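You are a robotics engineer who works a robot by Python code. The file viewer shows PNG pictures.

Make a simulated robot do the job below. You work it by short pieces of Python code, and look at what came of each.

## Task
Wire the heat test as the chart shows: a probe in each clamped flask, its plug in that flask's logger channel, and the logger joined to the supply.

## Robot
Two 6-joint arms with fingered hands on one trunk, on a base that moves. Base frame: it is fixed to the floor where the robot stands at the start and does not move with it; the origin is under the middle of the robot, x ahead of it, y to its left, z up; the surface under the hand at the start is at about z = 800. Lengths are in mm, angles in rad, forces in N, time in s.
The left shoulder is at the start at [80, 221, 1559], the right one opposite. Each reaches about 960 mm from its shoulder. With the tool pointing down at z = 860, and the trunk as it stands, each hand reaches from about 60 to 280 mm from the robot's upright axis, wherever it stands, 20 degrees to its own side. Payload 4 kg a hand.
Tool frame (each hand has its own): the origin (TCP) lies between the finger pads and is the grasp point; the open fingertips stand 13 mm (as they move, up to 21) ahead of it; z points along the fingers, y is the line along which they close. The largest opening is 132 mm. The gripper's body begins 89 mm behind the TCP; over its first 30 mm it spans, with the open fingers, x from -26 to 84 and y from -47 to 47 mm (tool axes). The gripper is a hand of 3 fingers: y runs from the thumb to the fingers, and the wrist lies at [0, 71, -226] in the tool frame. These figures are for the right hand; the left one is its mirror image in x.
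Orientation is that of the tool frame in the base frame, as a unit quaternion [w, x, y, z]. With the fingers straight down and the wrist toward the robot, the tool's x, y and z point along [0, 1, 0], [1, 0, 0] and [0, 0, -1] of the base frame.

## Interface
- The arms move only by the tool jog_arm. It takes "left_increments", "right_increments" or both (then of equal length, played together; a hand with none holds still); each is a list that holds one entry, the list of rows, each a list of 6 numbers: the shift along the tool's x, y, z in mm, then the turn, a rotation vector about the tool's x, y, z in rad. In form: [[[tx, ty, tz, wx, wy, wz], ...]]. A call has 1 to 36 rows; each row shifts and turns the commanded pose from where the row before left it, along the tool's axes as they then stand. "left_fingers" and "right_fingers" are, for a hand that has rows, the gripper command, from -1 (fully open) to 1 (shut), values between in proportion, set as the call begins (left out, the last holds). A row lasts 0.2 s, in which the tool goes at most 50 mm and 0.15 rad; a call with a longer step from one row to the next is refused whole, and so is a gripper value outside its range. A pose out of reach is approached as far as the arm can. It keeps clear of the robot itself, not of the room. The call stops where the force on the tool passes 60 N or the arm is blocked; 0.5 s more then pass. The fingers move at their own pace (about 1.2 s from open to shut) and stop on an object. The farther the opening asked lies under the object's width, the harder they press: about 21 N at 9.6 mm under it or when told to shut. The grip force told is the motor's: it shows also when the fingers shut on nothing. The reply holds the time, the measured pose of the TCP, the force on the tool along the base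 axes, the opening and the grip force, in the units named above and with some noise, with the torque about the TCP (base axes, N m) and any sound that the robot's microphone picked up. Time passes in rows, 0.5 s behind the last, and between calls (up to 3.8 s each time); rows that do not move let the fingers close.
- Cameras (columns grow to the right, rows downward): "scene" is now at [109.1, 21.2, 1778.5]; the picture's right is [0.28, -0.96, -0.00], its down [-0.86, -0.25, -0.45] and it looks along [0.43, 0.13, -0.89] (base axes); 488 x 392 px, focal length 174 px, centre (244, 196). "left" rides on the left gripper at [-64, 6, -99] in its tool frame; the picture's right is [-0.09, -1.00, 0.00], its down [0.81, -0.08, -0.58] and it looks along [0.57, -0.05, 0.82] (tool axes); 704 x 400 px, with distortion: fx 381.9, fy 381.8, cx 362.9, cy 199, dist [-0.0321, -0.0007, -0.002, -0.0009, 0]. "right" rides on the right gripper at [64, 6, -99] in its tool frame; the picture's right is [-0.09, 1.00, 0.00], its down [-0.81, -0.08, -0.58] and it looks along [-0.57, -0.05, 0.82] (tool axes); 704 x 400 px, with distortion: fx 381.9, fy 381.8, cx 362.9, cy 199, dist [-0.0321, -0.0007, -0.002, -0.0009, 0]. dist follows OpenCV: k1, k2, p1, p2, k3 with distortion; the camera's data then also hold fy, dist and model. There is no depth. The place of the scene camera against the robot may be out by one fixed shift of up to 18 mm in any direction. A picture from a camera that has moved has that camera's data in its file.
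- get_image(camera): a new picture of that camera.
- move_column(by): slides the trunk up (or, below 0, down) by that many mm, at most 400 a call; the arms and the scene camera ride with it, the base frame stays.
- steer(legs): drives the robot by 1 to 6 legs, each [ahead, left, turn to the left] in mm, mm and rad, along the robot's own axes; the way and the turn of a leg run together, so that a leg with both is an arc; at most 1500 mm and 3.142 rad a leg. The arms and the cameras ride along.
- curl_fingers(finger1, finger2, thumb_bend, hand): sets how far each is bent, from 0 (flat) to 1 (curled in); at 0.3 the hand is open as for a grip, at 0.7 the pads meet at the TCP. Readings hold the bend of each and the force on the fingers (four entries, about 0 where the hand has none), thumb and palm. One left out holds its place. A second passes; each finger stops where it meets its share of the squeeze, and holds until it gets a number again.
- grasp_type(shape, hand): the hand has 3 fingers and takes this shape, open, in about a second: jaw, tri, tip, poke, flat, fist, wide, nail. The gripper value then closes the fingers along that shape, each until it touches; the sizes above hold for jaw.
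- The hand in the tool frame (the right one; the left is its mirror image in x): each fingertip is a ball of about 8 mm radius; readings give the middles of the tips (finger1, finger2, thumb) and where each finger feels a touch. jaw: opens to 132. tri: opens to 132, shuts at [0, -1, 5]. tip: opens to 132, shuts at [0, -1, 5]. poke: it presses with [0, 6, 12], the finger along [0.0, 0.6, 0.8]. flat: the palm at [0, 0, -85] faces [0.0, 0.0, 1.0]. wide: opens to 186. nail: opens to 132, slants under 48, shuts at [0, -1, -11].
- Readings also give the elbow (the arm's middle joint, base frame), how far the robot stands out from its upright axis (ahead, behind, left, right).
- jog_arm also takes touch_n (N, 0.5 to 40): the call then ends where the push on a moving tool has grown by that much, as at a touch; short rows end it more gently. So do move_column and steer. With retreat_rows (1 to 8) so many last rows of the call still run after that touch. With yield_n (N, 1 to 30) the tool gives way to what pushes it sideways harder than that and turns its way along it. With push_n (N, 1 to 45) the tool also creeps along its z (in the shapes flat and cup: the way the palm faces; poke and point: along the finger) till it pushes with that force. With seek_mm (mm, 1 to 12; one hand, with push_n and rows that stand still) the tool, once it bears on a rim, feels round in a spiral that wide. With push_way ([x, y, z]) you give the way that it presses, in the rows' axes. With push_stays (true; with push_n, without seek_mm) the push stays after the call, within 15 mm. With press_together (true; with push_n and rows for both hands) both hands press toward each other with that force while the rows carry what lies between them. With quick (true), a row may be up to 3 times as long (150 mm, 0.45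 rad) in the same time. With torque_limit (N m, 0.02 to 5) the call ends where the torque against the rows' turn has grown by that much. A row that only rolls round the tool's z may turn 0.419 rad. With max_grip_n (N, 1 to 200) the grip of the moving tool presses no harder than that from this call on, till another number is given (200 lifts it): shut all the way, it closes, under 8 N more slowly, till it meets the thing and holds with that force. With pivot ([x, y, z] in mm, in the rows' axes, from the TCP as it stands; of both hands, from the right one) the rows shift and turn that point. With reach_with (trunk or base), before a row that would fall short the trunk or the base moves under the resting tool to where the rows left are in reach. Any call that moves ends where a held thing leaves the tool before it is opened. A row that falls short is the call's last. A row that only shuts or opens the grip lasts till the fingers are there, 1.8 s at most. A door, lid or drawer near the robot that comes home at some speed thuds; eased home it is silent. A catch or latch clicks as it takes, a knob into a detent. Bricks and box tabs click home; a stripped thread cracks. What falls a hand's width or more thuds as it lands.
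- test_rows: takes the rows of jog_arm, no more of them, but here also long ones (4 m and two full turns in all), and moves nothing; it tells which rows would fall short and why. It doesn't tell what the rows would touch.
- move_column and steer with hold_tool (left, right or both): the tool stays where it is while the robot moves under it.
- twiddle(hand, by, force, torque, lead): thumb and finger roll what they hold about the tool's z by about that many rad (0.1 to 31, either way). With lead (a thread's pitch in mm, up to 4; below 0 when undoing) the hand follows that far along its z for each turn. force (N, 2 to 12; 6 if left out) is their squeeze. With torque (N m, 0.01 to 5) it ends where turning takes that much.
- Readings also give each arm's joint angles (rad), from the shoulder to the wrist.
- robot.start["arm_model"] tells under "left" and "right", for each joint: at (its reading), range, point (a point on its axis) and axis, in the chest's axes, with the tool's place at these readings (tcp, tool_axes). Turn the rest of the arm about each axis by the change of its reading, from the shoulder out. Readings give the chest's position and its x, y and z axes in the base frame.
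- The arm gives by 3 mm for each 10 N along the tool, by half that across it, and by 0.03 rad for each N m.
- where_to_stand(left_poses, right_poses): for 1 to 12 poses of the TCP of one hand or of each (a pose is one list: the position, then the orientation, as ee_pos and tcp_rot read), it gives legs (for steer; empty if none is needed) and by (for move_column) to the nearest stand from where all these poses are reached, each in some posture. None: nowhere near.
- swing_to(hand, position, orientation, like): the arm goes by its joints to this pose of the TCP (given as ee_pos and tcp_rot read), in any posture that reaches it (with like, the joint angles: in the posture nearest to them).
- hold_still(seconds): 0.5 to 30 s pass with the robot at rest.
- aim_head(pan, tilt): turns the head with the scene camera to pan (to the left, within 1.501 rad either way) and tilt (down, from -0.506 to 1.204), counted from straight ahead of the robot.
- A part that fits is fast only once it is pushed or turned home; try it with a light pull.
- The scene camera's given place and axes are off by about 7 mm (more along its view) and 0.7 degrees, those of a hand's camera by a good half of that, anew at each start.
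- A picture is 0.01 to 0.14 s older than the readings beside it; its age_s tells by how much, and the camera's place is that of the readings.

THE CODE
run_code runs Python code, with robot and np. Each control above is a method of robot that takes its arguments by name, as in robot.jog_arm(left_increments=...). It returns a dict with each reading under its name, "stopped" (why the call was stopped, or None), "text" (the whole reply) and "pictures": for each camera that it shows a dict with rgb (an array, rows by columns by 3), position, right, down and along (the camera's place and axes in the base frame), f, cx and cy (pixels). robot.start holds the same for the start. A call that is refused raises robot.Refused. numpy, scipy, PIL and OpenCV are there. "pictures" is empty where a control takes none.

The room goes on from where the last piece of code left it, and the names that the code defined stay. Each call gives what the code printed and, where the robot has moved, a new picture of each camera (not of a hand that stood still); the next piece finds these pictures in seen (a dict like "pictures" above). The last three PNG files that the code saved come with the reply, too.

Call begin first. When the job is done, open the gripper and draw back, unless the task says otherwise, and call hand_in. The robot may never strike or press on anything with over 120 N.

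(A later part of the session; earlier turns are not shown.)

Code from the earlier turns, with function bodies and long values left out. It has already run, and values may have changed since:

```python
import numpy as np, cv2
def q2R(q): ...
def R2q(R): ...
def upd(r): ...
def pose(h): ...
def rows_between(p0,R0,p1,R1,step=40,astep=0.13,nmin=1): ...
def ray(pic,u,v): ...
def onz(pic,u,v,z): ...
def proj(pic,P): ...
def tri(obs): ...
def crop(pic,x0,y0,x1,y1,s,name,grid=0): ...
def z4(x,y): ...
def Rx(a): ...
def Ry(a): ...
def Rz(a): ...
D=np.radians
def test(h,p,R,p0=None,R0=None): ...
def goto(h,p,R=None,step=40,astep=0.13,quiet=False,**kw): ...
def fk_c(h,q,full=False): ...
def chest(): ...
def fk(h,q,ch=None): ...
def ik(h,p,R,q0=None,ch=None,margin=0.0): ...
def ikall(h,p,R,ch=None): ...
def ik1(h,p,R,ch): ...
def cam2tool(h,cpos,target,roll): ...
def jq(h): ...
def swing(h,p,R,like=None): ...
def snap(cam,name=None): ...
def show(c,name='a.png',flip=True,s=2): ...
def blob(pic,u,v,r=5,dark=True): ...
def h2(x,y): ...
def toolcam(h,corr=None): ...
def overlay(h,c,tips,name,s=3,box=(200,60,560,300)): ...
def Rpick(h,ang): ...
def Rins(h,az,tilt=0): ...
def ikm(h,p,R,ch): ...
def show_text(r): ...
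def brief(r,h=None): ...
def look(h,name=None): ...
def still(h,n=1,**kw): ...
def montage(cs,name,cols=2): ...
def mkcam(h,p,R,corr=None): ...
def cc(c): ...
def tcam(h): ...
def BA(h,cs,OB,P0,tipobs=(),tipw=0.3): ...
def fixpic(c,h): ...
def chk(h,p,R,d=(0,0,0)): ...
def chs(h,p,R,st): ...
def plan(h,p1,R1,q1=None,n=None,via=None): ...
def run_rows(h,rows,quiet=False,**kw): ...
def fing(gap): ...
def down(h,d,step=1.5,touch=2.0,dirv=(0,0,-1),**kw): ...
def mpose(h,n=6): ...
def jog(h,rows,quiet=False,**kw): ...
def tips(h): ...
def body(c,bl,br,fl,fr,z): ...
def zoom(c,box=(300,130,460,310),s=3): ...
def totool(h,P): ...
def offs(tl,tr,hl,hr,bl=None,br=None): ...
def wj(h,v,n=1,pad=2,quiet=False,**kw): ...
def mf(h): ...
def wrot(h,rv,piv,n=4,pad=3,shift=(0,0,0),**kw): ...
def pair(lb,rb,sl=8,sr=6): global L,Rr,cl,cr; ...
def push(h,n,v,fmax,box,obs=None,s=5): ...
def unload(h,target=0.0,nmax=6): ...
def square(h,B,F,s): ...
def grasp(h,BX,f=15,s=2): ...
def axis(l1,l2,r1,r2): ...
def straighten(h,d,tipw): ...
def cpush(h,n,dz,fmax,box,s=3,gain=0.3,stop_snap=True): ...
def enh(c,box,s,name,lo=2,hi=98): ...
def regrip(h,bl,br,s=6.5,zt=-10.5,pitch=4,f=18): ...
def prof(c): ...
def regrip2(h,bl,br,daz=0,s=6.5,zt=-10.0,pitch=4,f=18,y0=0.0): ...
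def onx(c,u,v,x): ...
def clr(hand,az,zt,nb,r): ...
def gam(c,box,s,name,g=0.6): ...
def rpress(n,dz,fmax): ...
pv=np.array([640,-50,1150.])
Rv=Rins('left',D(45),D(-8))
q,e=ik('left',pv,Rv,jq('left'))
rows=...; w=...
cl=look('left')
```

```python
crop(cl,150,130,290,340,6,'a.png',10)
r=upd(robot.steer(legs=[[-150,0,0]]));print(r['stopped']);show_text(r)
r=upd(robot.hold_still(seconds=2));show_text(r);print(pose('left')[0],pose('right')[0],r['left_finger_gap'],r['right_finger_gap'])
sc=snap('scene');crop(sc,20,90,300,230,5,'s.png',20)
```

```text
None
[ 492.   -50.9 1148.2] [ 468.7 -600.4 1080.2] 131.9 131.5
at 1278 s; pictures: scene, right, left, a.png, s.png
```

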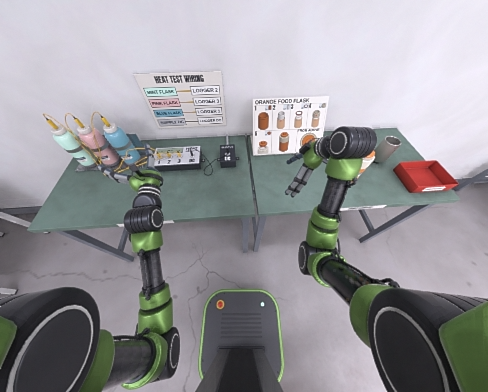

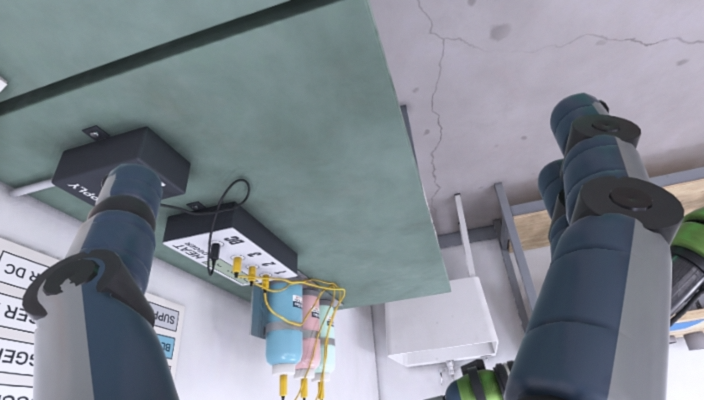

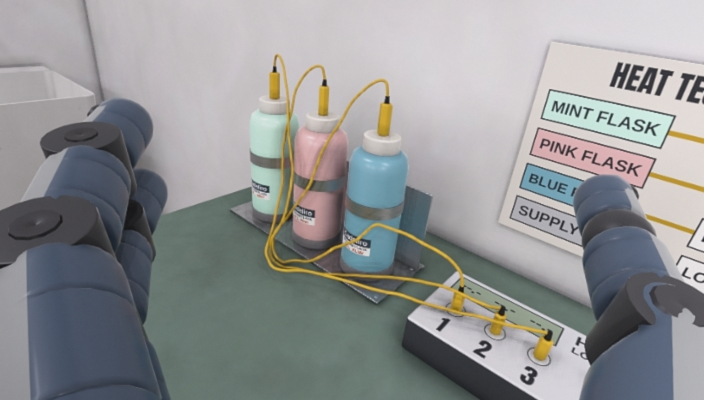

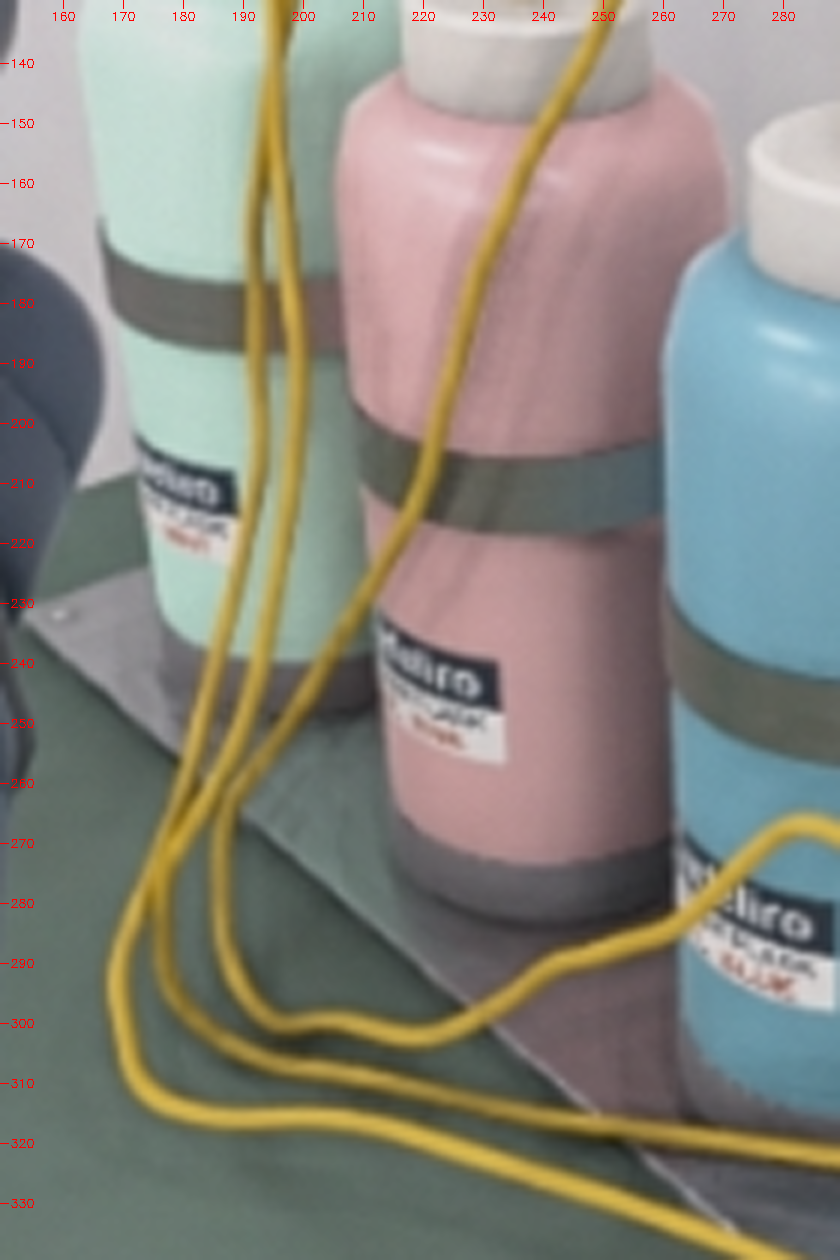

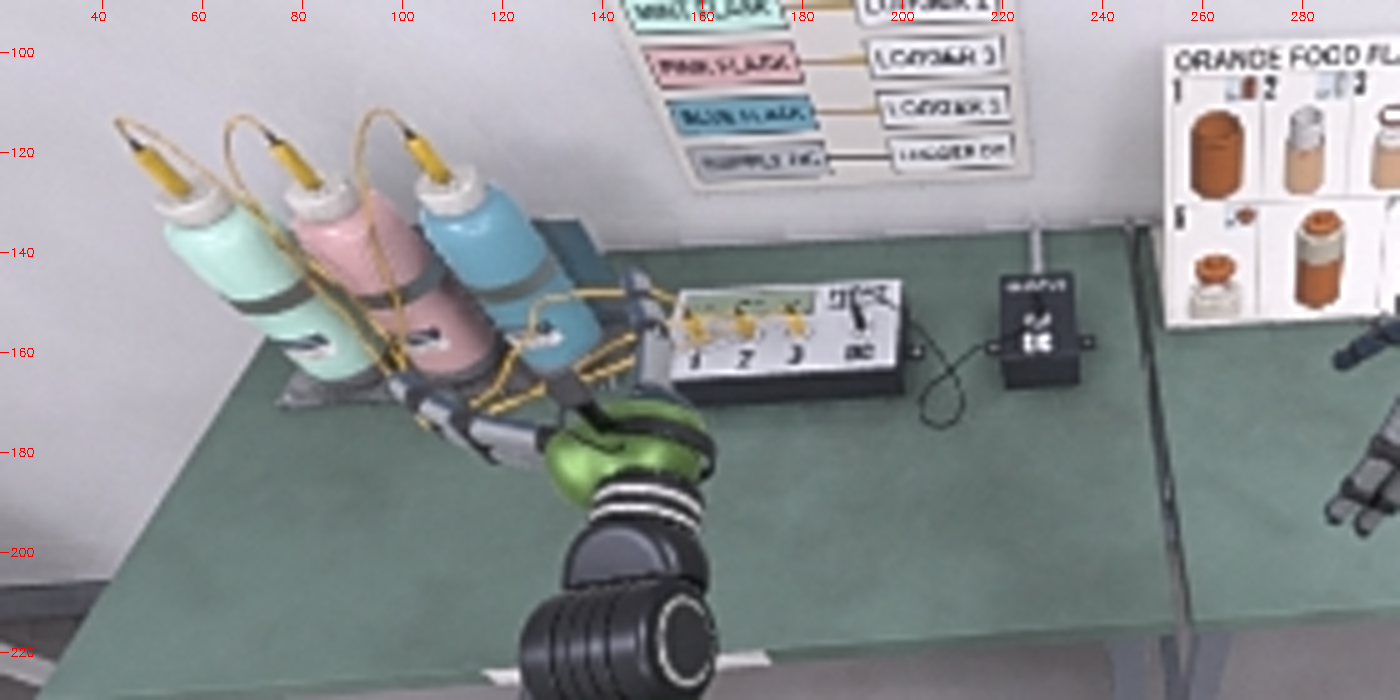

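Request:
hand_in()

```text
Handed in.
```

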